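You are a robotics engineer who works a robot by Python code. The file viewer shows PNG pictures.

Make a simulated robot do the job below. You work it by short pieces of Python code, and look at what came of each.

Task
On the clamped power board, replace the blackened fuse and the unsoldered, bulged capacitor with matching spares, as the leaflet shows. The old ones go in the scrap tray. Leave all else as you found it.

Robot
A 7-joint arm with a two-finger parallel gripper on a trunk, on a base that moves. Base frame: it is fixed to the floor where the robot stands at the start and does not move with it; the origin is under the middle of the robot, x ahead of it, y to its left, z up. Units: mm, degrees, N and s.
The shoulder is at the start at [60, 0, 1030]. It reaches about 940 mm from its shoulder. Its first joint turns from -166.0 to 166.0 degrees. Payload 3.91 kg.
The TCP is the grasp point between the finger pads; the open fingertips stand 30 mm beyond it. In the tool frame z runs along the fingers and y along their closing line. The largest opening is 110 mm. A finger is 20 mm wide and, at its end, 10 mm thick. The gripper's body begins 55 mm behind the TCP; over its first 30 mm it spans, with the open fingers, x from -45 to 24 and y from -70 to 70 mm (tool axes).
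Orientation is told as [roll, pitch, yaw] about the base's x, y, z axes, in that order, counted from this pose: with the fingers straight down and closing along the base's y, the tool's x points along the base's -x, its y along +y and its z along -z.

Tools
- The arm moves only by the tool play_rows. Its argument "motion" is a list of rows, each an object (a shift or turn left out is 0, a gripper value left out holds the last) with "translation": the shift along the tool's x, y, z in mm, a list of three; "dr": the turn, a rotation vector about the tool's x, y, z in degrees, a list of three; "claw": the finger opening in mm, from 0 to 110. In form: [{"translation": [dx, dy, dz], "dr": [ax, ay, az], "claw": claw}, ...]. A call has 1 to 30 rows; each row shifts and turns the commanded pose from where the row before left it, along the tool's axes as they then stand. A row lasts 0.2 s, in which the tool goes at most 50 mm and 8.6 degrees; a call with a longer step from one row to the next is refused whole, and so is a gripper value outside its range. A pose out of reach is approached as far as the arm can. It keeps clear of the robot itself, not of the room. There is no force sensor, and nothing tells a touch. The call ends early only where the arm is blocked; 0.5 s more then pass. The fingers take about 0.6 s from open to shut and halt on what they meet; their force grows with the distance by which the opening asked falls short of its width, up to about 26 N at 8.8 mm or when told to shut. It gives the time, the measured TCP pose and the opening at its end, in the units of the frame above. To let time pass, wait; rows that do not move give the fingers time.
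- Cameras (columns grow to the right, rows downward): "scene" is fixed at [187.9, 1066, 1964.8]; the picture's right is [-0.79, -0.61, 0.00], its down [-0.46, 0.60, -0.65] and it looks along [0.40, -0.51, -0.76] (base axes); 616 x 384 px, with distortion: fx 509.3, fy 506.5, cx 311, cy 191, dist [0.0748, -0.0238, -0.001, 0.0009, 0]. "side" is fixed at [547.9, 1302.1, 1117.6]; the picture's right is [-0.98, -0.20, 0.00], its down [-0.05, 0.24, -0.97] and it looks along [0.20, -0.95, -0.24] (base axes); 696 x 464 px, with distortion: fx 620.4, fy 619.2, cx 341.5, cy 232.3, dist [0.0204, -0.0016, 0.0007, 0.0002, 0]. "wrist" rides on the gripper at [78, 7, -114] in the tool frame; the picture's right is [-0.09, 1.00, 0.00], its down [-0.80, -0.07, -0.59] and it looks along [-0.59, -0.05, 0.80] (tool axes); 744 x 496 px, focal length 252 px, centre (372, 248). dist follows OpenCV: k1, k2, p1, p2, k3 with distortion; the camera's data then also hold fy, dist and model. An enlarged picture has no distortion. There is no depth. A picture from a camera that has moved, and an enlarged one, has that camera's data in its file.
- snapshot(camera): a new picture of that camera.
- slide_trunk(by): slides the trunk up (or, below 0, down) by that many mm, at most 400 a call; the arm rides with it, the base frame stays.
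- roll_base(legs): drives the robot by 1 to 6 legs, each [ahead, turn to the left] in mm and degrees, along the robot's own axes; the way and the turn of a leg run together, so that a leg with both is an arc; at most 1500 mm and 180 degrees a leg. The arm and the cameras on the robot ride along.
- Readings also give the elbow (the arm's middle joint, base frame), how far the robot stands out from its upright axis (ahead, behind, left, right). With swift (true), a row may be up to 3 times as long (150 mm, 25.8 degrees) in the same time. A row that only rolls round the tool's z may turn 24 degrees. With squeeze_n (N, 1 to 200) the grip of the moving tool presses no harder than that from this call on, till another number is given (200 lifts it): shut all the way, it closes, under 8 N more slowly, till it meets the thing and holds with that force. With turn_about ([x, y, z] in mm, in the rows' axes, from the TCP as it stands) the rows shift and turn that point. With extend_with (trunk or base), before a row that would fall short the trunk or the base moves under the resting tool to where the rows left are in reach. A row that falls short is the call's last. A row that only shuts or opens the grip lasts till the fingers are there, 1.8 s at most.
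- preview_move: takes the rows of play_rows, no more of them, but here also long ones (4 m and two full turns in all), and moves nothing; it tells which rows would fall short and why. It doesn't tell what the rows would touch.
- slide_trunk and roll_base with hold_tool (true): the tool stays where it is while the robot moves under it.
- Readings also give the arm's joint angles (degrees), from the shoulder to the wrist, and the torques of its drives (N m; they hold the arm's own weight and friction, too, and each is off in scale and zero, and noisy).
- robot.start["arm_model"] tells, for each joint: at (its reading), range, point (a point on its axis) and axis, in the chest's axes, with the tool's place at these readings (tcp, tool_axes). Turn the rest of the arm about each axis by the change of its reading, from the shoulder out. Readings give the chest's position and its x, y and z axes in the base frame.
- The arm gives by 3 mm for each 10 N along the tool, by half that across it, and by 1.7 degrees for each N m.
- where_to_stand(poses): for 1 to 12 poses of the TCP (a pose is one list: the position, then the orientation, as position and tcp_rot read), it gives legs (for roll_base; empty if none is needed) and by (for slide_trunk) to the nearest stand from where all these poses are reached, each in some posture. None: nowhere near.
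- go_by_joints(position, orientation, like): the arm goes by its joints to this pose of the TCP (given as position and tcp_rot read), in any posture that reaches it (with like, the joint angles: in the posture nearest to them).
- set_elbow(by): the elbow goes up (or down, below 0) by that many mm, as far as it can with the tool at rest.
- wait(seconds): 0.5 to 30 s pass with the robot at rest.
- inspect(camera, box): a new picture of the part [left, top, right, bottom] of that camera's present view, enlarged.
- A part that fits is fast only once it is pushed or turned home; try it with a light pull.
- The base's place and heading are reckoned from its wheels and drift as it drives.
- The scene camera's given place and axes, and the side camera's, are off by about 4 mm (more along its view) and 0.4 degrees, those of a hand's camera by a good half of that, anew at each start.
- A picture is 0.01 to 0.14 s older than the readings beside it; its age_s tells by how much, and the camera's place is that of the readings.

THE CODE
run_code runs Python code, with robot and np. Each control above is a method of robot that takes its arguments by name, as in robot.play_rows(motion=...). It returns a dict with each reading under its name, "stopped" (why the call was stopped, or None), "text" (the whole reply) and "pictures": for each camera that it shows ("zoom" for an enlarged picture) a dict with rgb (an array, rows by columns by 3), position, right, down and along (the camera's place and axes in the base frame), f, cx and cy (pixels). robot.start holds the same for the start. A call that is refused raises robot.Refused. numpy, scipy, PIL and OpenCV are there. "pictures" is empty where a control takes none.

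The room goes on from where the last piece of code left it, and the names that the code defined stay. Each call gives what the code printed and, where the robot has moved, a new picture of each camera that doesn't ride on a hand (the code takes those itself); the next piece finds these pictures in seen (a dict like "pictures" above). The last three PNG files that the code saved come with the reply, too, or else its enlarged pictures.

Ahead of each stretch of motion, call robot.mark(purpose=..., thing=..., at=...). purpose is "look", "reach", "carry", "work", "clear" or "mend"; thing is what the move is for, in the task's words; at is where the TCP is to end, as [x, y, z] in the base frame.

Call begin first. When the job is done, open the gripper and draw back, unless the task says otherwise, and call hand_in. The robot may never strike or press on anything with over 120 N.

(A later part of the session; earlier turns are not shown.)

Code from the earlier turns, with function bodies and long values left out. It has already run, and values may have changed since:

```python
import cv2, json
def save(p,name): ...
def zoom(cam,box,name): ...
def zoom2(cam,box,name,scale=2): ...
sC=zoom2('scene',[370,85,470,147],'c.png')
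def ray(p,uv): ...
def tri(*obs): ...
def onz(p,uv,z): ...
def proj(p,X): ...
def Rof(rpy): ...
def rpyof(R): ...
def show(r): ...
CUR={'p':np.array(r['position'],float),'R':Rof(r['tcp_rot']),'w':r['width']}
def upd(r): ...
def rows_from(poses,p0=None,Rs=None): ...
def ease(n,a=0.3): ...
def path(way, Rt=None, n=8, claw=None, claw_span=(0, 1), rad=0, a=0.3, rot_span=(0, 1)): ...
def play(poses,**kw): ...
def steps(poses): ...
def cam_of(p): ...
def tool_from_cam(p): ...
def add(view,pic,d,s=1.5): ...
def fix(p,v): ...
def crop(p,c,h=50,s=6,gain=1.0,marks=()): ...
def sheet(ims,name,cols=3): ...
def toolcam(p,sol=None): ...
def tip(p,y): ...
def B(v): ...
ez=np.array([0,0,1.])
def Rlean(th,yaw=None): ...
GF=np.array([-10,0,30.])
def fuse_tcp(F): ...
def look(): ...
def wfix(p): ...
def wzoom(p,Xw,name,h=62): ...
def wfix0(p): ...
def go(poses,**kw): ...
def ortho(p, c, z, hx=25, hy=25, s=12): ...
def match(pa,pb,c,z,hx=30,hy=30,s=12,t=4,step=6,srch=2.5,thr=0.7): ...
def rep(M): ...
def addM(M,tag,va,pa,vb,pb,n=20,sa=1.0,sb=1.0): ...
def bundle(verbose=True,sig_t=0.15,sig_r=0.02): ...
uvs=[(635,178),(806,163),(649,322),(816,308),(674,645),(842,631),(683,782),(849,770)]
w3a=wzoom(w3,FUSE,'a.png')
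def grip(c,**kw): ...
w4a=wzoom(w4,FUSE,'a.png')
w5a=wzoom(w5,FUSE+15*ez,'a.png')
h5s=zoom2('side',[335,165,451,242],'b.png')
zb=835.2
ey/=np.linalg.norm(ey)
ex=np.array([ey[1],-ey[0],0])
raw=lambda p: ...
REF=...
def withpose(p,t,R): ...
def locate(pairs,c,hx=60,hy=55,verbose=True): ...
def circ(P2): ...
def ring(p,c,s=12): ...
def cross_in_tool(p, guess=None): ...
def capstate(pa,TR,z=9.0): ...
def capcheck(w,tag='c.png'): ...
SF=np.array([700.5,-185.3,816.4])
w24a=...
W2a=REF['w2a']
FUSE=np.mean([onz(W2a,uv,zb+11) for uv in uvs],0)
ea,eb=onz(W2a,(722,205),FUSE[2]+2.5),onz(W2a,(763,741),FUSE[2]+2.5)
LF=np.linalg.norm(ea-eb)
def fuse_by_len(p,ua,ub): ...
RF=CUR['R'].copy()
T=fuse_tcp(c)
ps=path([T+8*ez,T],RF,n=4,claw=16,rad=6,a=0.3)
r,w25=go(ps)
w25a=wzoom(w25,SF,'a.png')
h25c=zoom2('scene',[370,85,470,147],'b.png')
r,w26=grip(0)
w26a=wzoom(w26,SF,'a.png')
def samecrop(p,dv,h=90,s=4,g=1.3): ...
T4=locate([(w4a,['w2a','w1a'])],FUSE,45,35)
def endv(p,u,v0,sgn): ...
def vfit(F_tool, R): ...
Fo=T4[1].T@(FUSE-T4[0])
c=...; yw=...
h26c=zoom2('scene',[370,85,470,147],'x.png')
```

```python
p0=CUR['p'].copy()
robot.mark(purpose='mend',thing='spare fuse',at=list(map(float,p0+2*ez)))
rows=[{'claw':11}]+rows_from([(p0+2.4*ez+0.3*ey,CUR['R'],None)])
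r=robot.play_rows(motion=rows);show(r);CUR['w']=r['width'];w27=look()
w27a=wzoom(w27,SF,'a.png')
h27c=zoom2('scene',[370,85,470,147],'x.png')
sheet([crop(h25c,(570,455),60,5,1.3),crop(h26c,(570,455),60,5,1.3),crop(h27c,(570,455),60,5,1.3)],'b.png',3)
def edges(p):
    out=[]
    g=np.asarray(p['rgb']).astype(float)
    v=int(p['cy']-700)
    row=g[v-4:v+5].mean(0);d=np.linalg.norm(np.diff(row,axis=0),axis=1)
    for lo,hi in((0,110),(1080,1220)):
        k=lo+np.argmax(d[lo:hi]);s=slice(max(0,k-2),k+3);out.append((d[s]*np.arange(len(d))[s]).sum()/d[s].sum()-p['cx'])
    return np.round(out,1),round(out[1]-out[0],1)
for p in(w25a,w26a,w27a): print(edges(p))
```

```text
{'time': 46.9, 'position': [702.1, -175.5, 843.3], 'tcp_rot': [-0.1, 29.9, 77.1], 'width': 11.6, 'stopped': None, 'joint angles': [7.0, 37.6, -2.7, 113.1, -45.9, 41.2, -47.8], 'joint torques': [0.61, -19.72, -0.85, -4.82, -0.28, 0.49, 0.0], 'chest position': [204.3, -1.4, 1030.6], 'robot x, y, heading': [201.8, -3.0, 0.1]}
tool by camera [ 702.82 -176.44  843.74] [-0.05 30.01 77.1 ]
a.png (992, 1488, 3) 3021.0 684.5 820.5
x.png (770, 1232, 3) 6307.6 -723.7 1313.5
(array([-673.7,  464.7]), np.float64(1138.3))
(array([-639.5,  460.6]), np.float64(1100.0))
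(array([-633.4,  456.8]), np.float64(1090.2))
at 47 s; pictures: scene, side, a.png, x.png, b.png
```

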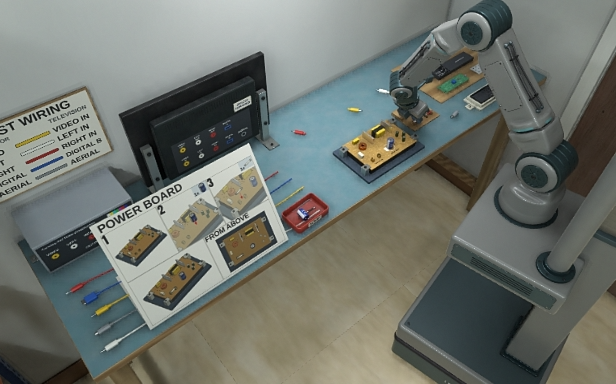

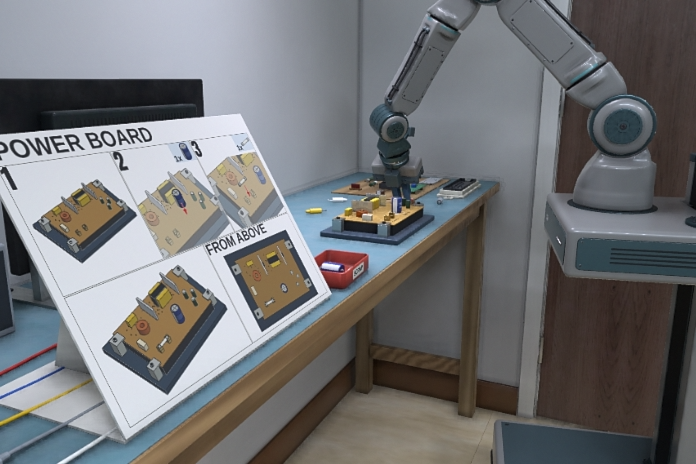

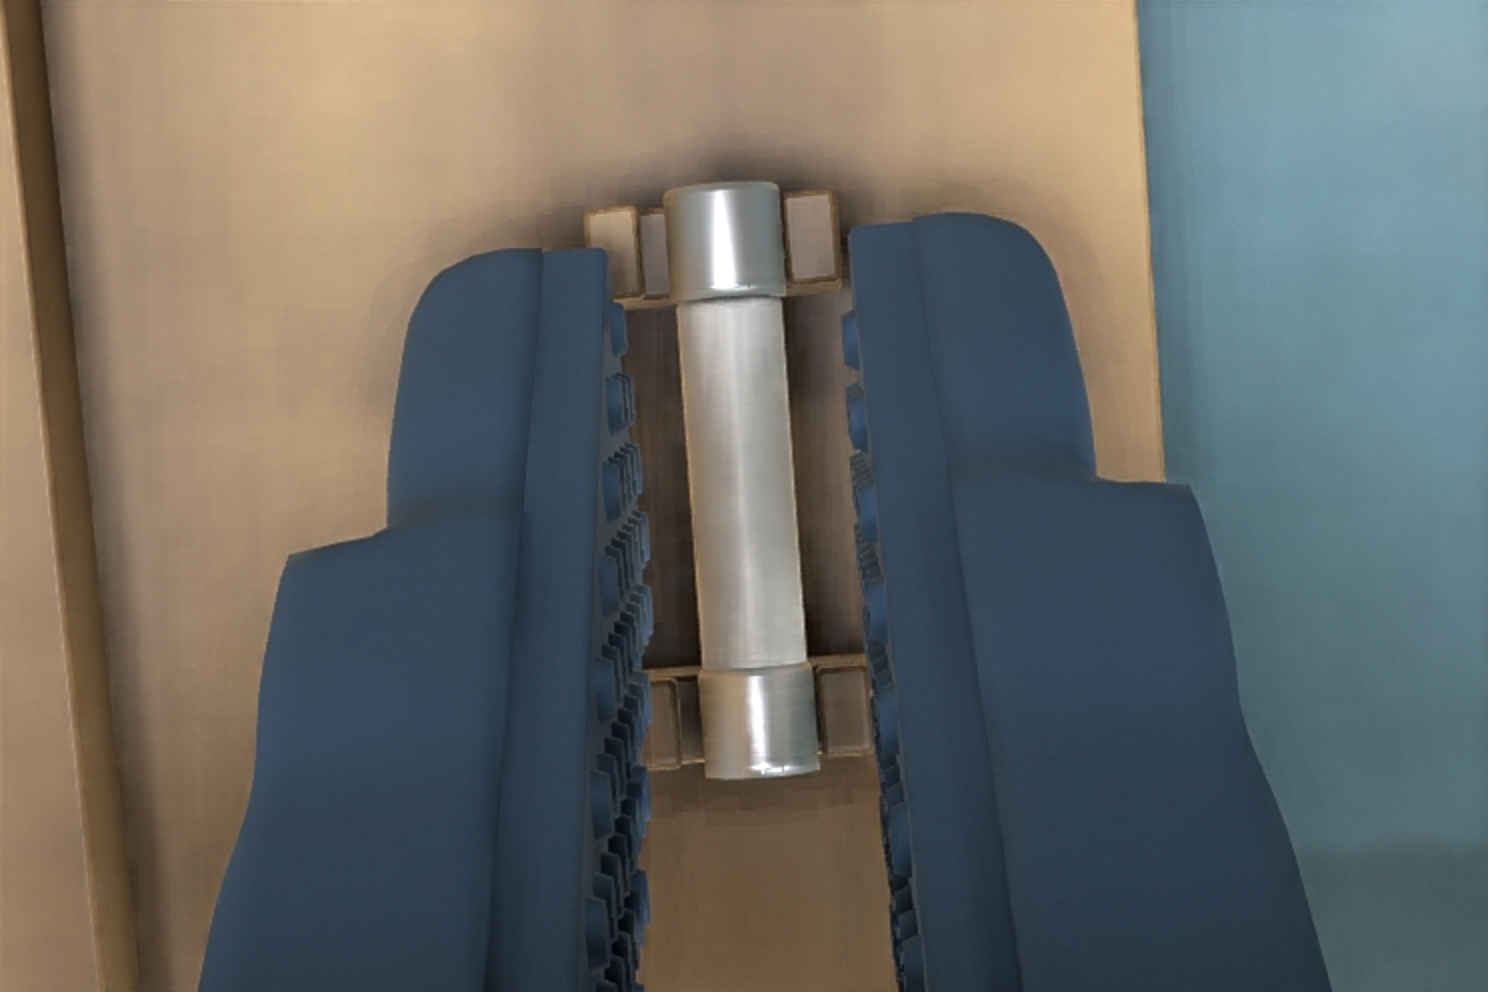

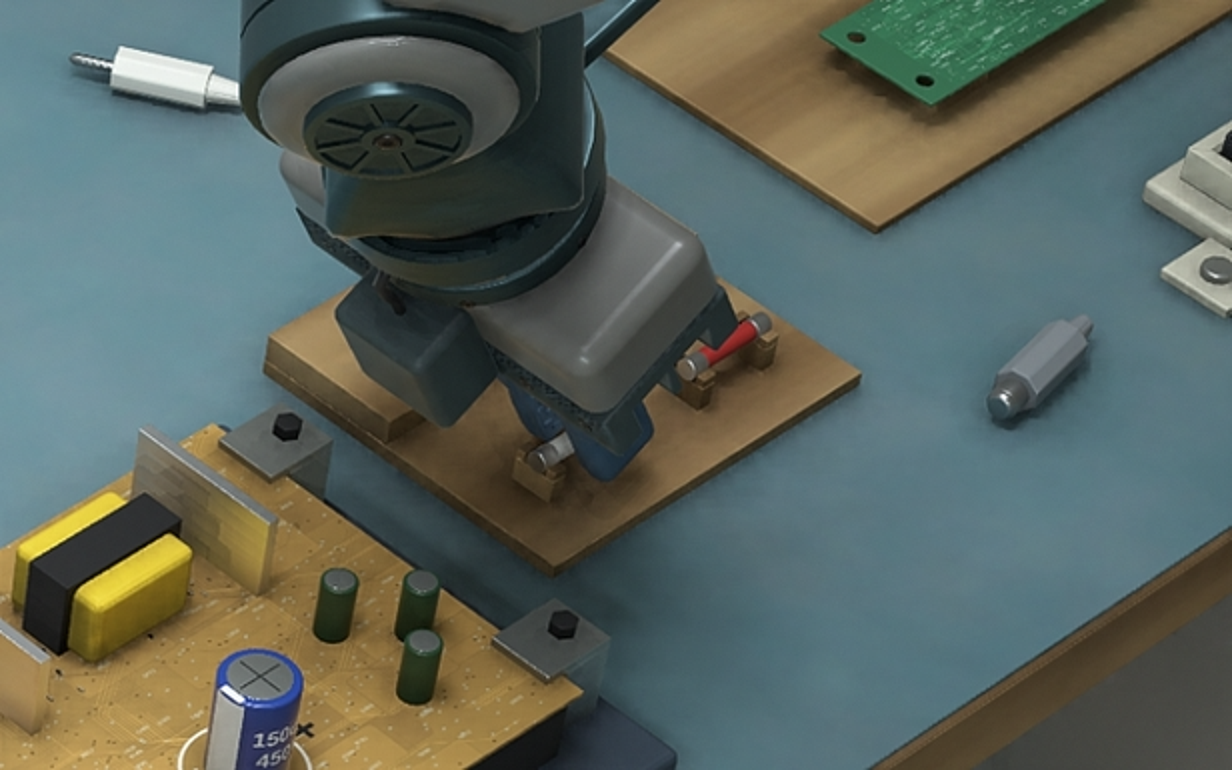

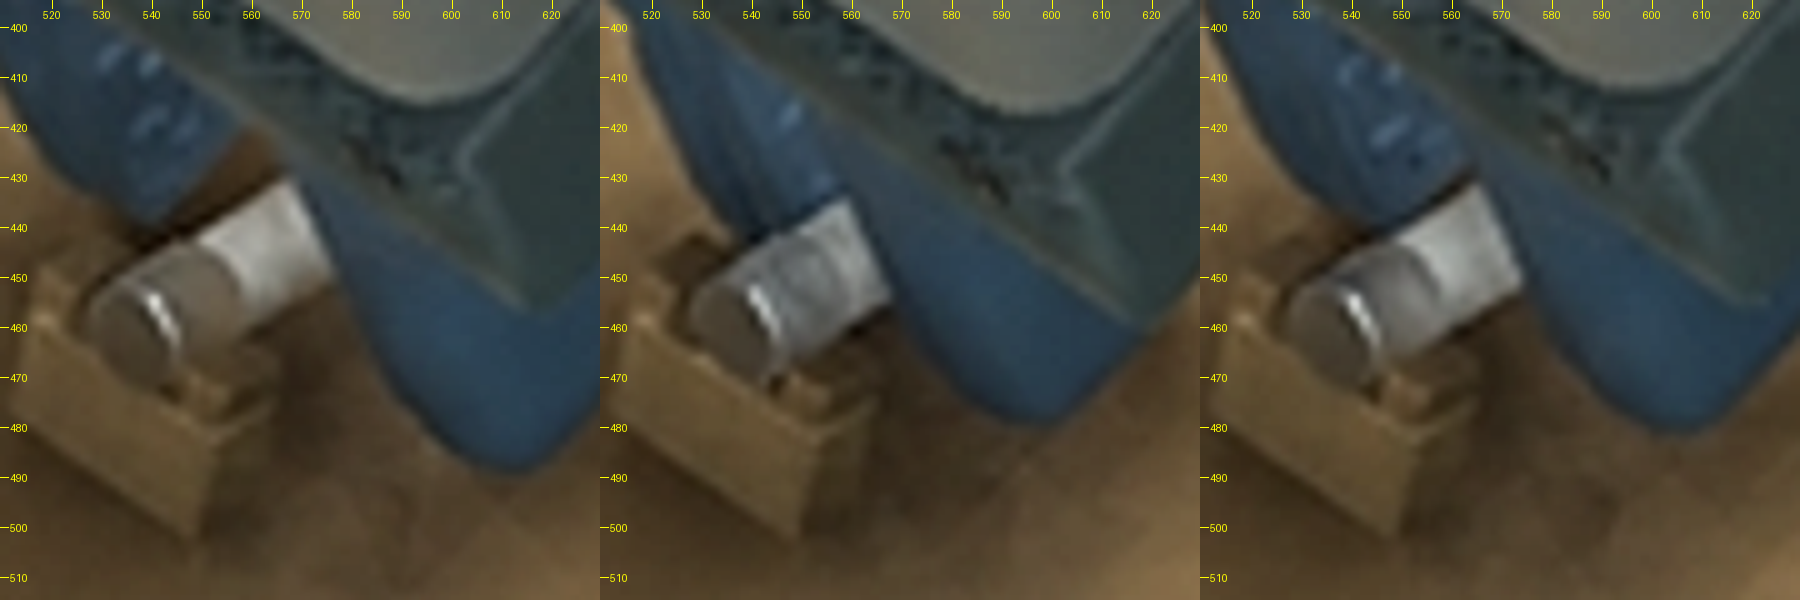

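```python
p0=CUR['p'].copy()
robot.mark(purpose='mend',thing='spare fuse',at=list(map(float,p0+1.1*ez)))
r=robot.play_rows(motion=rows_from([(p0+1.1*ez,CUR['R'],None)])+[{'claw':0}]);show(r);CUR['w']=r['width'];w28=look()
w28a=wzoom(w28,SF,'a.png');print(edges(w28a))
sheet([samecrop(w5a,-570),samecrop(w28a,-570),samecrop(w5a,-90),samecrop(w28a,-90)],'b.png',2)
```

```text
{'time': 47.5, 'position': [702.8, -175.1, 845.4], 'tcp_rot': [-0.1, 29.9, 77.1], 'width': 5.0, 'stopped': None, 'joint angles': [7.1, 37.4, -2.6, 113.1, -45.8, 41.4, -48.0], 'joint torques': [0.23, -19.08, -1.11, -4.98, -0.35, 0.42, 0.01], 'chest position': [204.4, -1.4, 1030.6], 'robot x, y, heading': [201.8, -3.0, 0.1]}
tool by camera [ 702.65 -175.73  844.54] [-0.13 30.08 77.08]
a.png (992, 1488, 3) 3021.0 684.5 832.5
(array([-657.8,  453. ]), np.float64(1110.8))
at 48 s; pictures: scene, side, a.png, b.png
```

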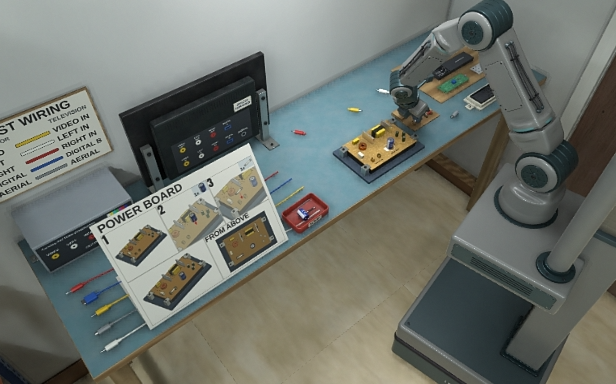

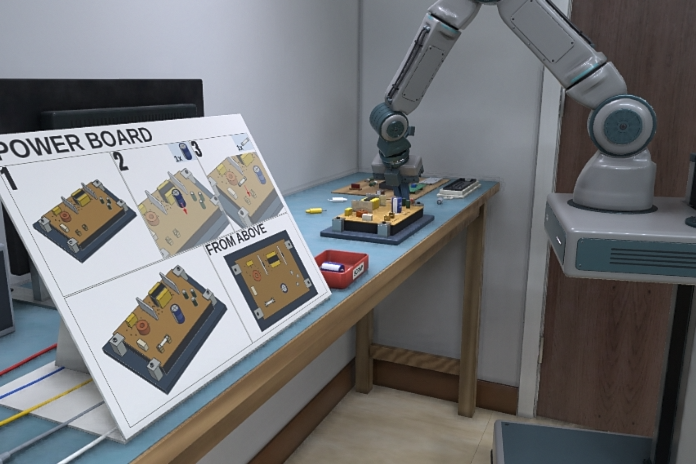

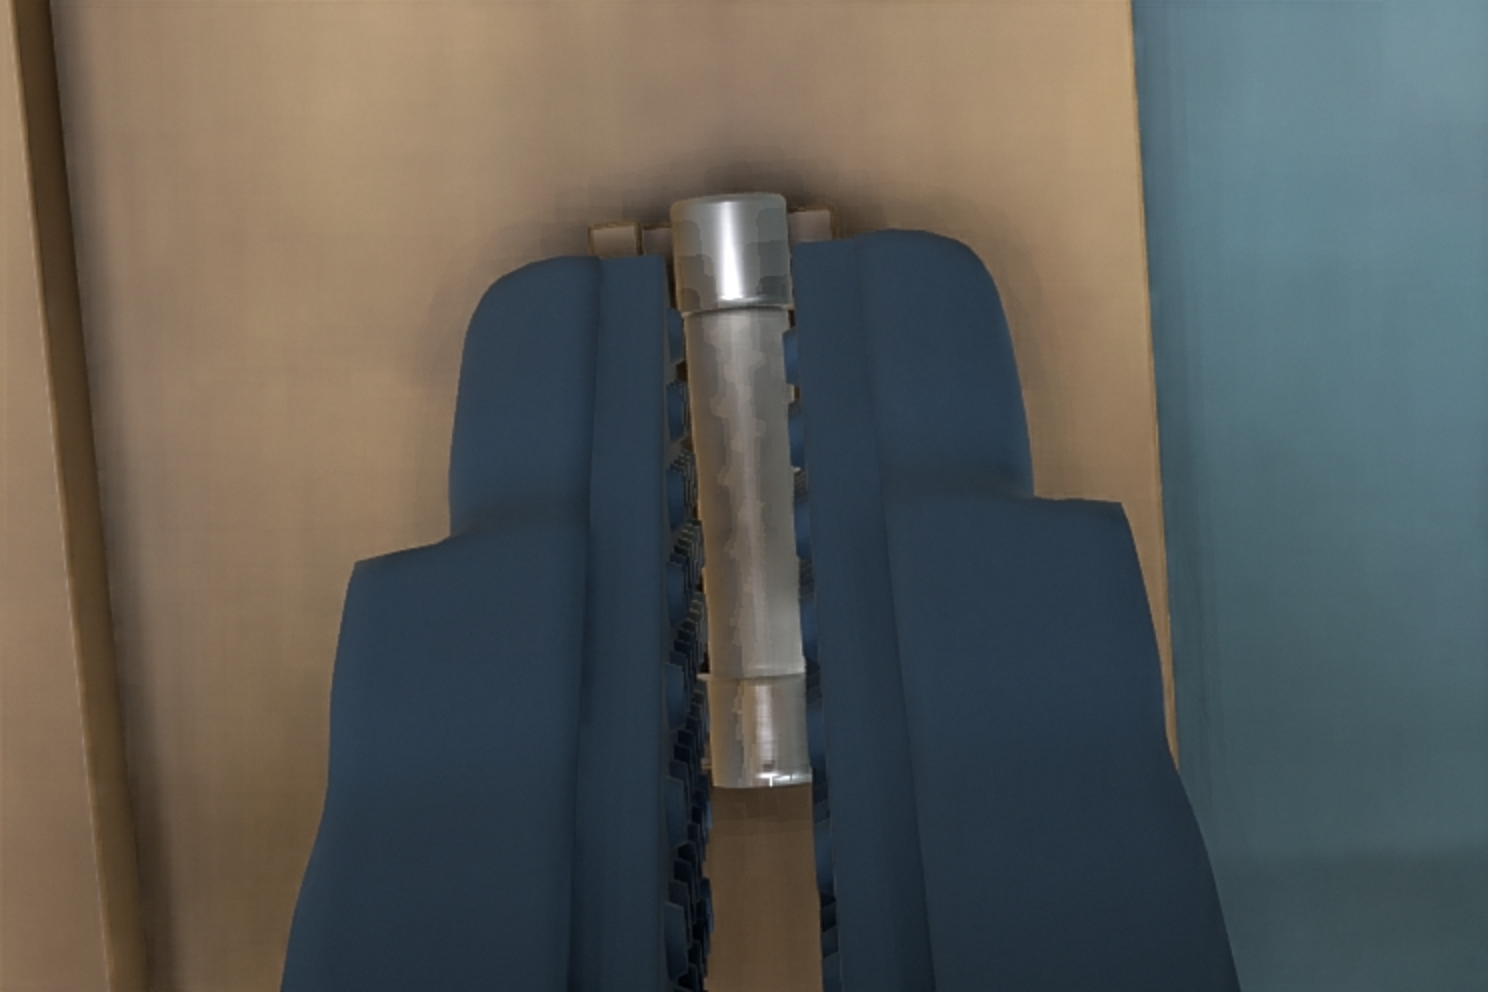

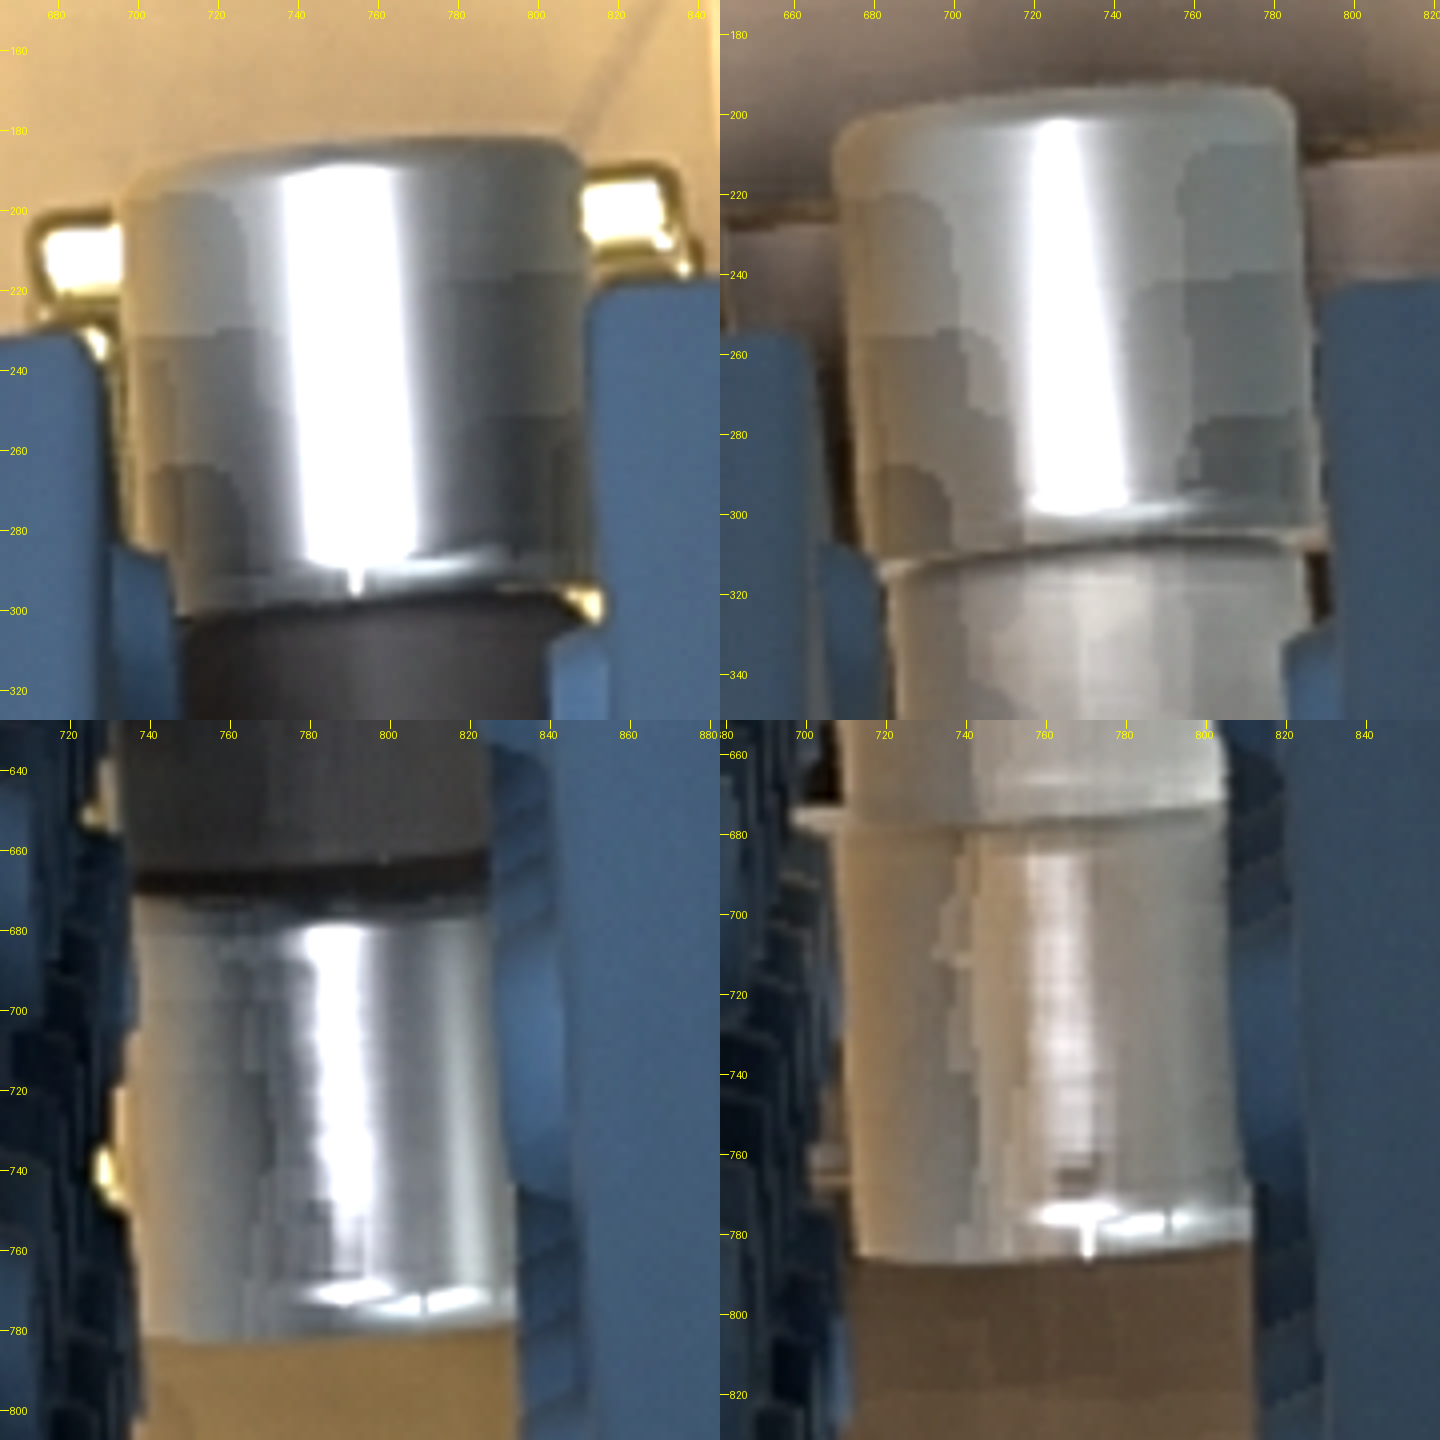

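```python
def fuse_tool(p,ua,ub):
    c,yw=fuse_by_len(p,ua,ub);t,R=tool_from_cam(p['raw']);return R.T@(c-t)
F5=fuse_tool(w5a,(751,182.5),(795,781));F4=fuse_tool(w4a,(713,193.5),(758,791))
BIAS=Fo-(F4+F5)/2;print('bias',BIAS)
Fn=fuse_tool(w28a,(727,193.5),(771,786))+BIAS;print('new fuse in tool',Fn)
RF=CUR['R'].copy();vfit(Fn,RF)
RF=Rlean(30.05)
T=FUSE-RF@Fn;H=T+11*ez
robot.mark(purpose='carry',thing='spare fuse',at=list(map(float,T)))
p0=CUR['p'].copy()
ps=path([[p0[0],p0[1],920],[H[0],H[1],920],H],RF,n=17,rad=[35,30],a=0.33)
pv=robot.preview_move(motion=steps(ps))['text'];print(pv,H)
print([np.round(q[0]).tolist() for q in ps])
if 'every row is in reach' in pv:
    r,w29=go(ps)
    w29a=wzoom(w29,FUSE+8*ez,'a.png')
    T29=locate([(w29a,['w2a','w1a'])],FUSE,45,35)
    h29s=zoom2('side',[335,165,451,242],'b.png')
    sheet([samecrop(w28a,-570),samecrop(w29a,-570),samecrop(w28a,-90),samecrop(w29a,-90)],'c.png',2)
```

```text
bias [-0.6099 -0.0835  1.5138]
new fuse in tool [-4.7029  0.0426 29.3046]
corner over board 5.94; at clip top from -4.50 to 7.16 (clips at +-9.75)
steps [2.7, 8.0, 13.4, 18.7, 23.6, 28.5, 30.0, 30.0, 30.0, 30.0, 30.0, 29.4, 24.0, 18.2, 13.3, 8.0, 2.7] [0.0, 0.0, 0.0, 0.0, 0.0, 0.0, 0.0, 0.0, 0.0, 0.0, 0.0, 0.0, 0.0, 0.0, 0.0, 0.0, 0.0] [None, None, None, None, None, None, None, None, None, None, None, None, None, None, None, None, None]
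every row is in reach [703.4739  79.1673 883.1207]
[[703.0, -176.0, 847.0], [703.0, -176.0, 855.0], [703.0, -176.0, 869.0], [703.0, -176.0, 887.0], [703.0, -168.0, 910.0], [703.0, -142.0, 920.0], [703.0, -112.0, 920.0], [703.0, -82.0, 920.0], [703.0, -52.0, 920.0], [703.0, -22.0, 920.0], [703.0, 8.0, 920.0], [703.0, 38.0, 920.0], [703.0, 62.0, 918.0], [703.0, 76.0, 907.0], [703.0, 79.0, 894.0], [703.0, 79.0, 886.0], [703.0, 79.0, 883.0]]
{'time': 51.2, 'position': [704.0, 78.0, 883.7], 'tcp_rot': [-0.1, 29.9, 77.1], 'width': 5.0, 'stopped': None, 'joint angles': [-14.7, 36.1, 8.4, 106.8, -33.8, 60.8, -31.9], 'joint torques': [0.36, -20.02, 0.01, -5.12, -0.41, 0.44, 0.05], 'chest position': [204.4, -1.3, 1030.6], 'robot x, y, heading': [201.8, -3.0, 0.1]}
tool by camera [703.61  77.82 883.84] [-0.05 30.03 77.13]
error to aim [ 0.14 -1.35  0.72] [ 0.01 -0.05  0.02]
a.png (992, 1488, 3) 3021.0 672.5 820.5
located 74 pts; corr [ 1.71  0.46 -0.44 -0.    0.    0.02] rms mm 0.018 tool [705.32  78.28 883.4 ] [-0.05 30.03 77.15]
b.png (920, 1392, 3) 7395.2 82.9 804.1
at 51 s; pictures: scene, side, a.png, b.png, c.png
```

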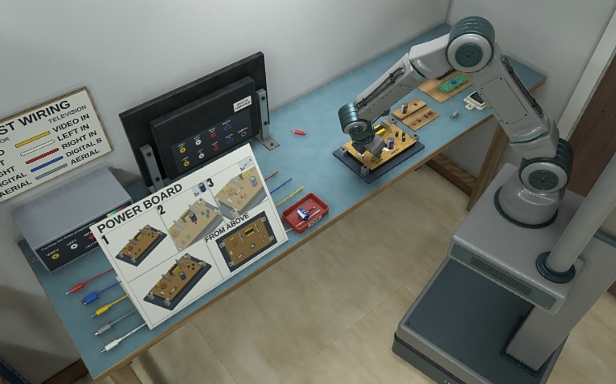

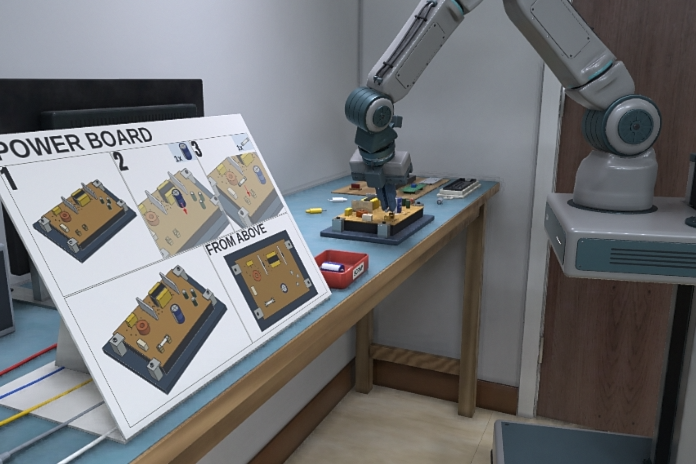

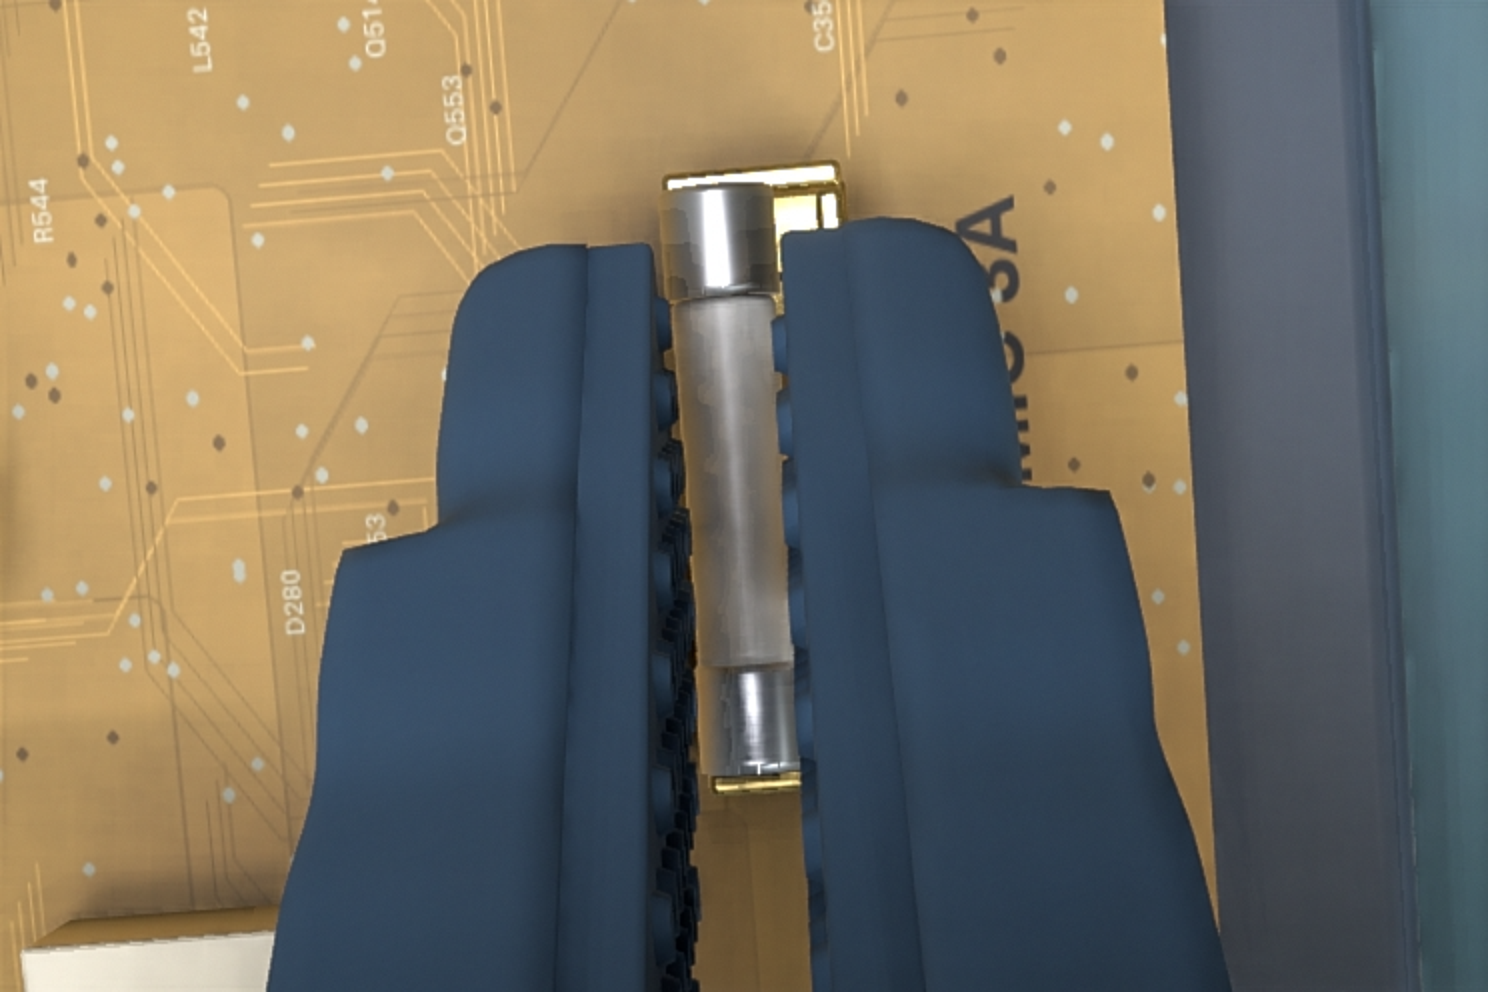

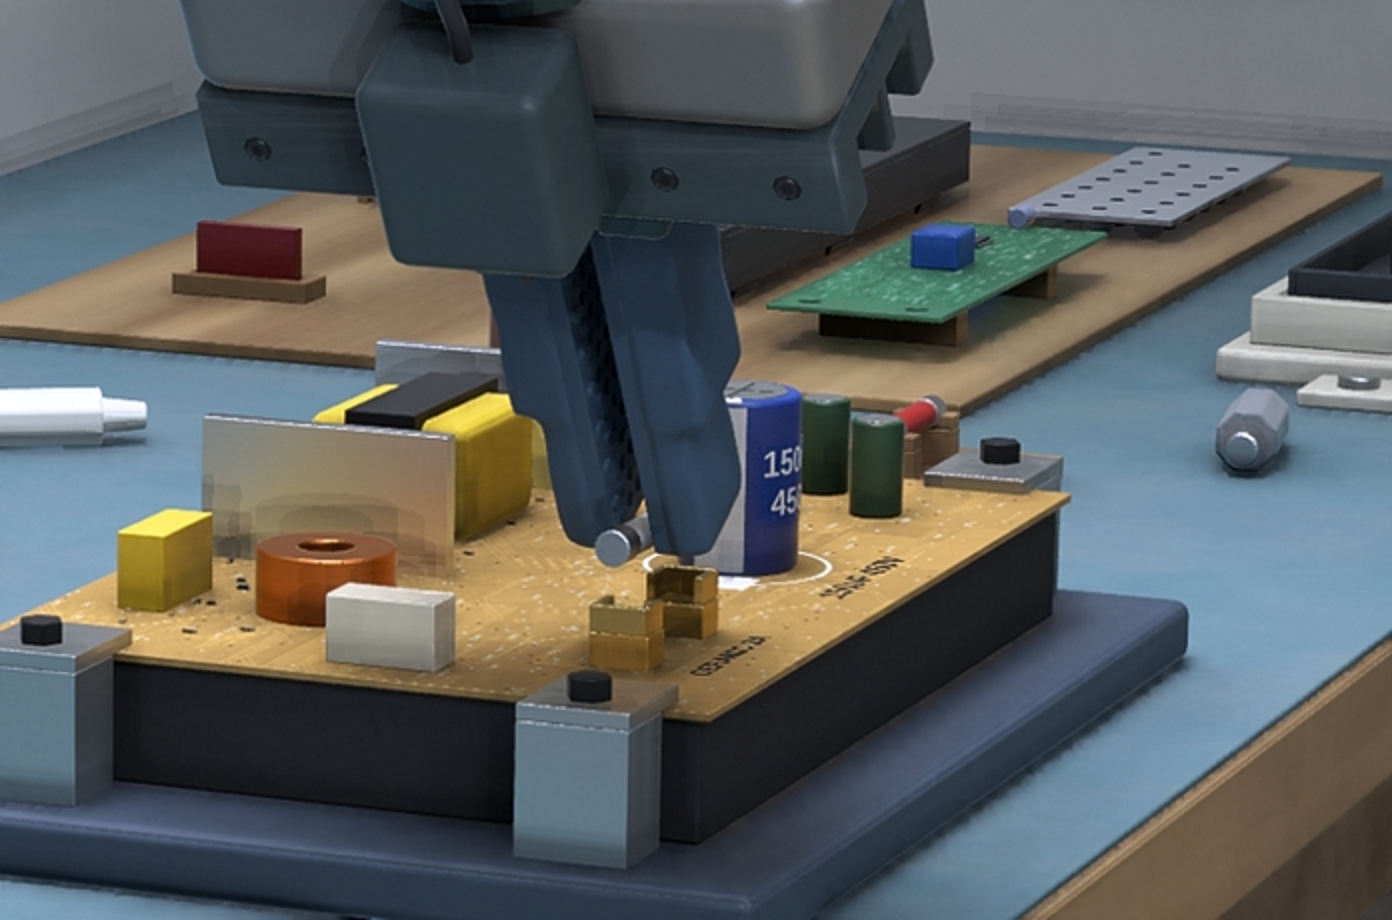

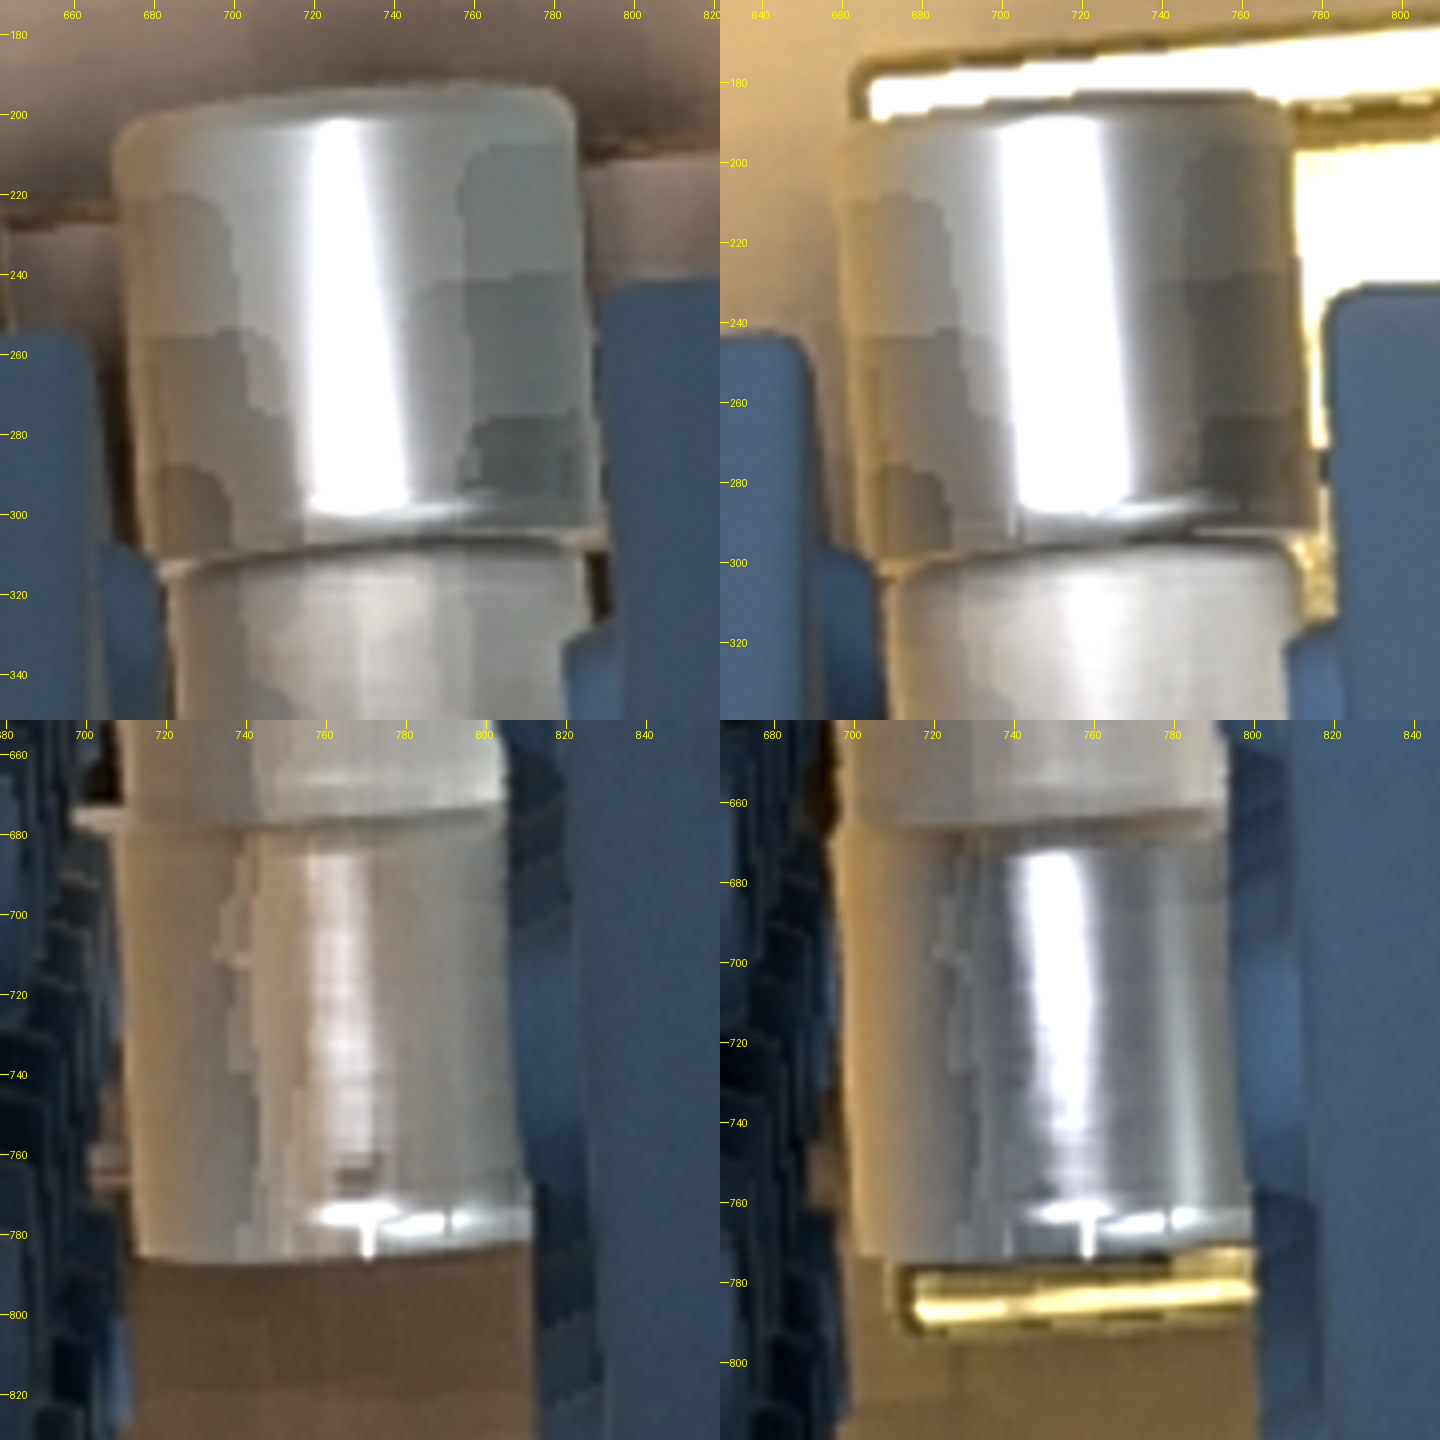

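```python
def fstate(TR,F=None):
    F=Fn if F is None else F
    d=TR[0]+TR[1]@F-FUSE;print('fuse from seat: ex %.2f ey %.2f z %.2f'%(d@ex,d@ey,d[2]),'yaw',rpyof(TR[1]).round(2));return d
d=fstate(T29)
H29=fix(h29s,'side');print('near end in side picture: model',proj(H29,FUSE+d+15.9*ey),'seen (612,549)')
T5=locate([(w5a,['w2a','w1a'])],FUSE,45,35);d5=fstate(T5,Fo);print('old: model',proj(fix(h5s,'side'),FUSE+d5+15.9*ey),'seen (627,453)')
CUR['p'],CUR['R']=T29
p0=CUR['p'].copy();dv=-d+6.3*ez
robot.mark(purpose='carry',thing='spare fuse',at=list(map(float,p0+dv)))
ps=[(p0+dv*np.array([a,a,b]),CUR['R'],None) for a,b in((0.6,0.3),(1,0.7),(1,1))];steps(ps)
r,w30=go(ps)
w30a=wzoom(w30,FUSE+5*ez,'a.png')
T30=locate([(w30a,['w2a','w1a'])],FUSE,45,35);d=fstate(T30)
h30s=zoom2('side',[335,165,451,242],'b.png')
print('near end model',proj(fix(h30s,'side'),FUSE+d+15.9*ey),'seat',proj(fix(h30s,'side'),FUSE+15.9*ey))
sheet([crop(h29s,(650,580),80,5,1.3),crop(h30s,(650,580),80,5,1.3)],'c.png',2)
```

```text
fuse from seat: ex 2.03 ey -0.45 z 11.28 yaw [-0.05 30.03 77.15]
near end in side picture: model [612.8072 546.3578] seen (612,549)
located 62 pts; corr [ 1.01  1.02 -2.31  0.   -0.    0.02] rms mm 0.013 tool [702.77  78.37 897.78] [-0.18 30.38 77.25]
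fuse from seat: ex -0.34 ey -0.14 z 27.80 yaw [-0.18 30.38 77.25]
old: model [627.5063 452.1786] seen (627,453)
steps [1.9, 2.2, 1.5] [0.0, 0.0, 0.0] [None, None, None]
{'time': 52.1, 'position': [703.0, 78.4, 878.1], 'tcp_rot': [-0.1, 29.9, 77.1], 'width': 5.0, 'stopped': None, 'joint angles': [-15.0, 36.4, 8.4, 107.2, -33.9, 60.3, -31.3], 'joint torques': [-0.02, -19.42, 0.19, -5.2, -0.38, 0.43, 0.06], 'chest position': [204.4, -1.3, 1030.6], 'robot x, y, heading': [201.8, -3.0, 0.1]}
tool by camera [701.83  79.76 878.82] [-0.09 30.14 77.17]
error to aim [-1.62  0.6   0.4 ] [-0.11 -0.01  0.04]
a.png (992, 1488, 3) 3021.0 720.5 844.5
located 81 pts; corr [ 1.13 -0.46  0.29 -0.   -0.01 -0.02] rms mm 0.012 tool [702.96  79.3  879.11] [-0.1  30.14 77.15]
fuse from seat: ex -0.48 ey -0.03 z 7.01 yaw [-0.1  30.14 77.15]
b.png (920, 1392, 3) 7395.2 82.9 804.1
near end model [625.2419 572.8337] seat [621.6069 612.9802]
at 52 s; pictures: scene, side, a.png, b.png, c.png
```

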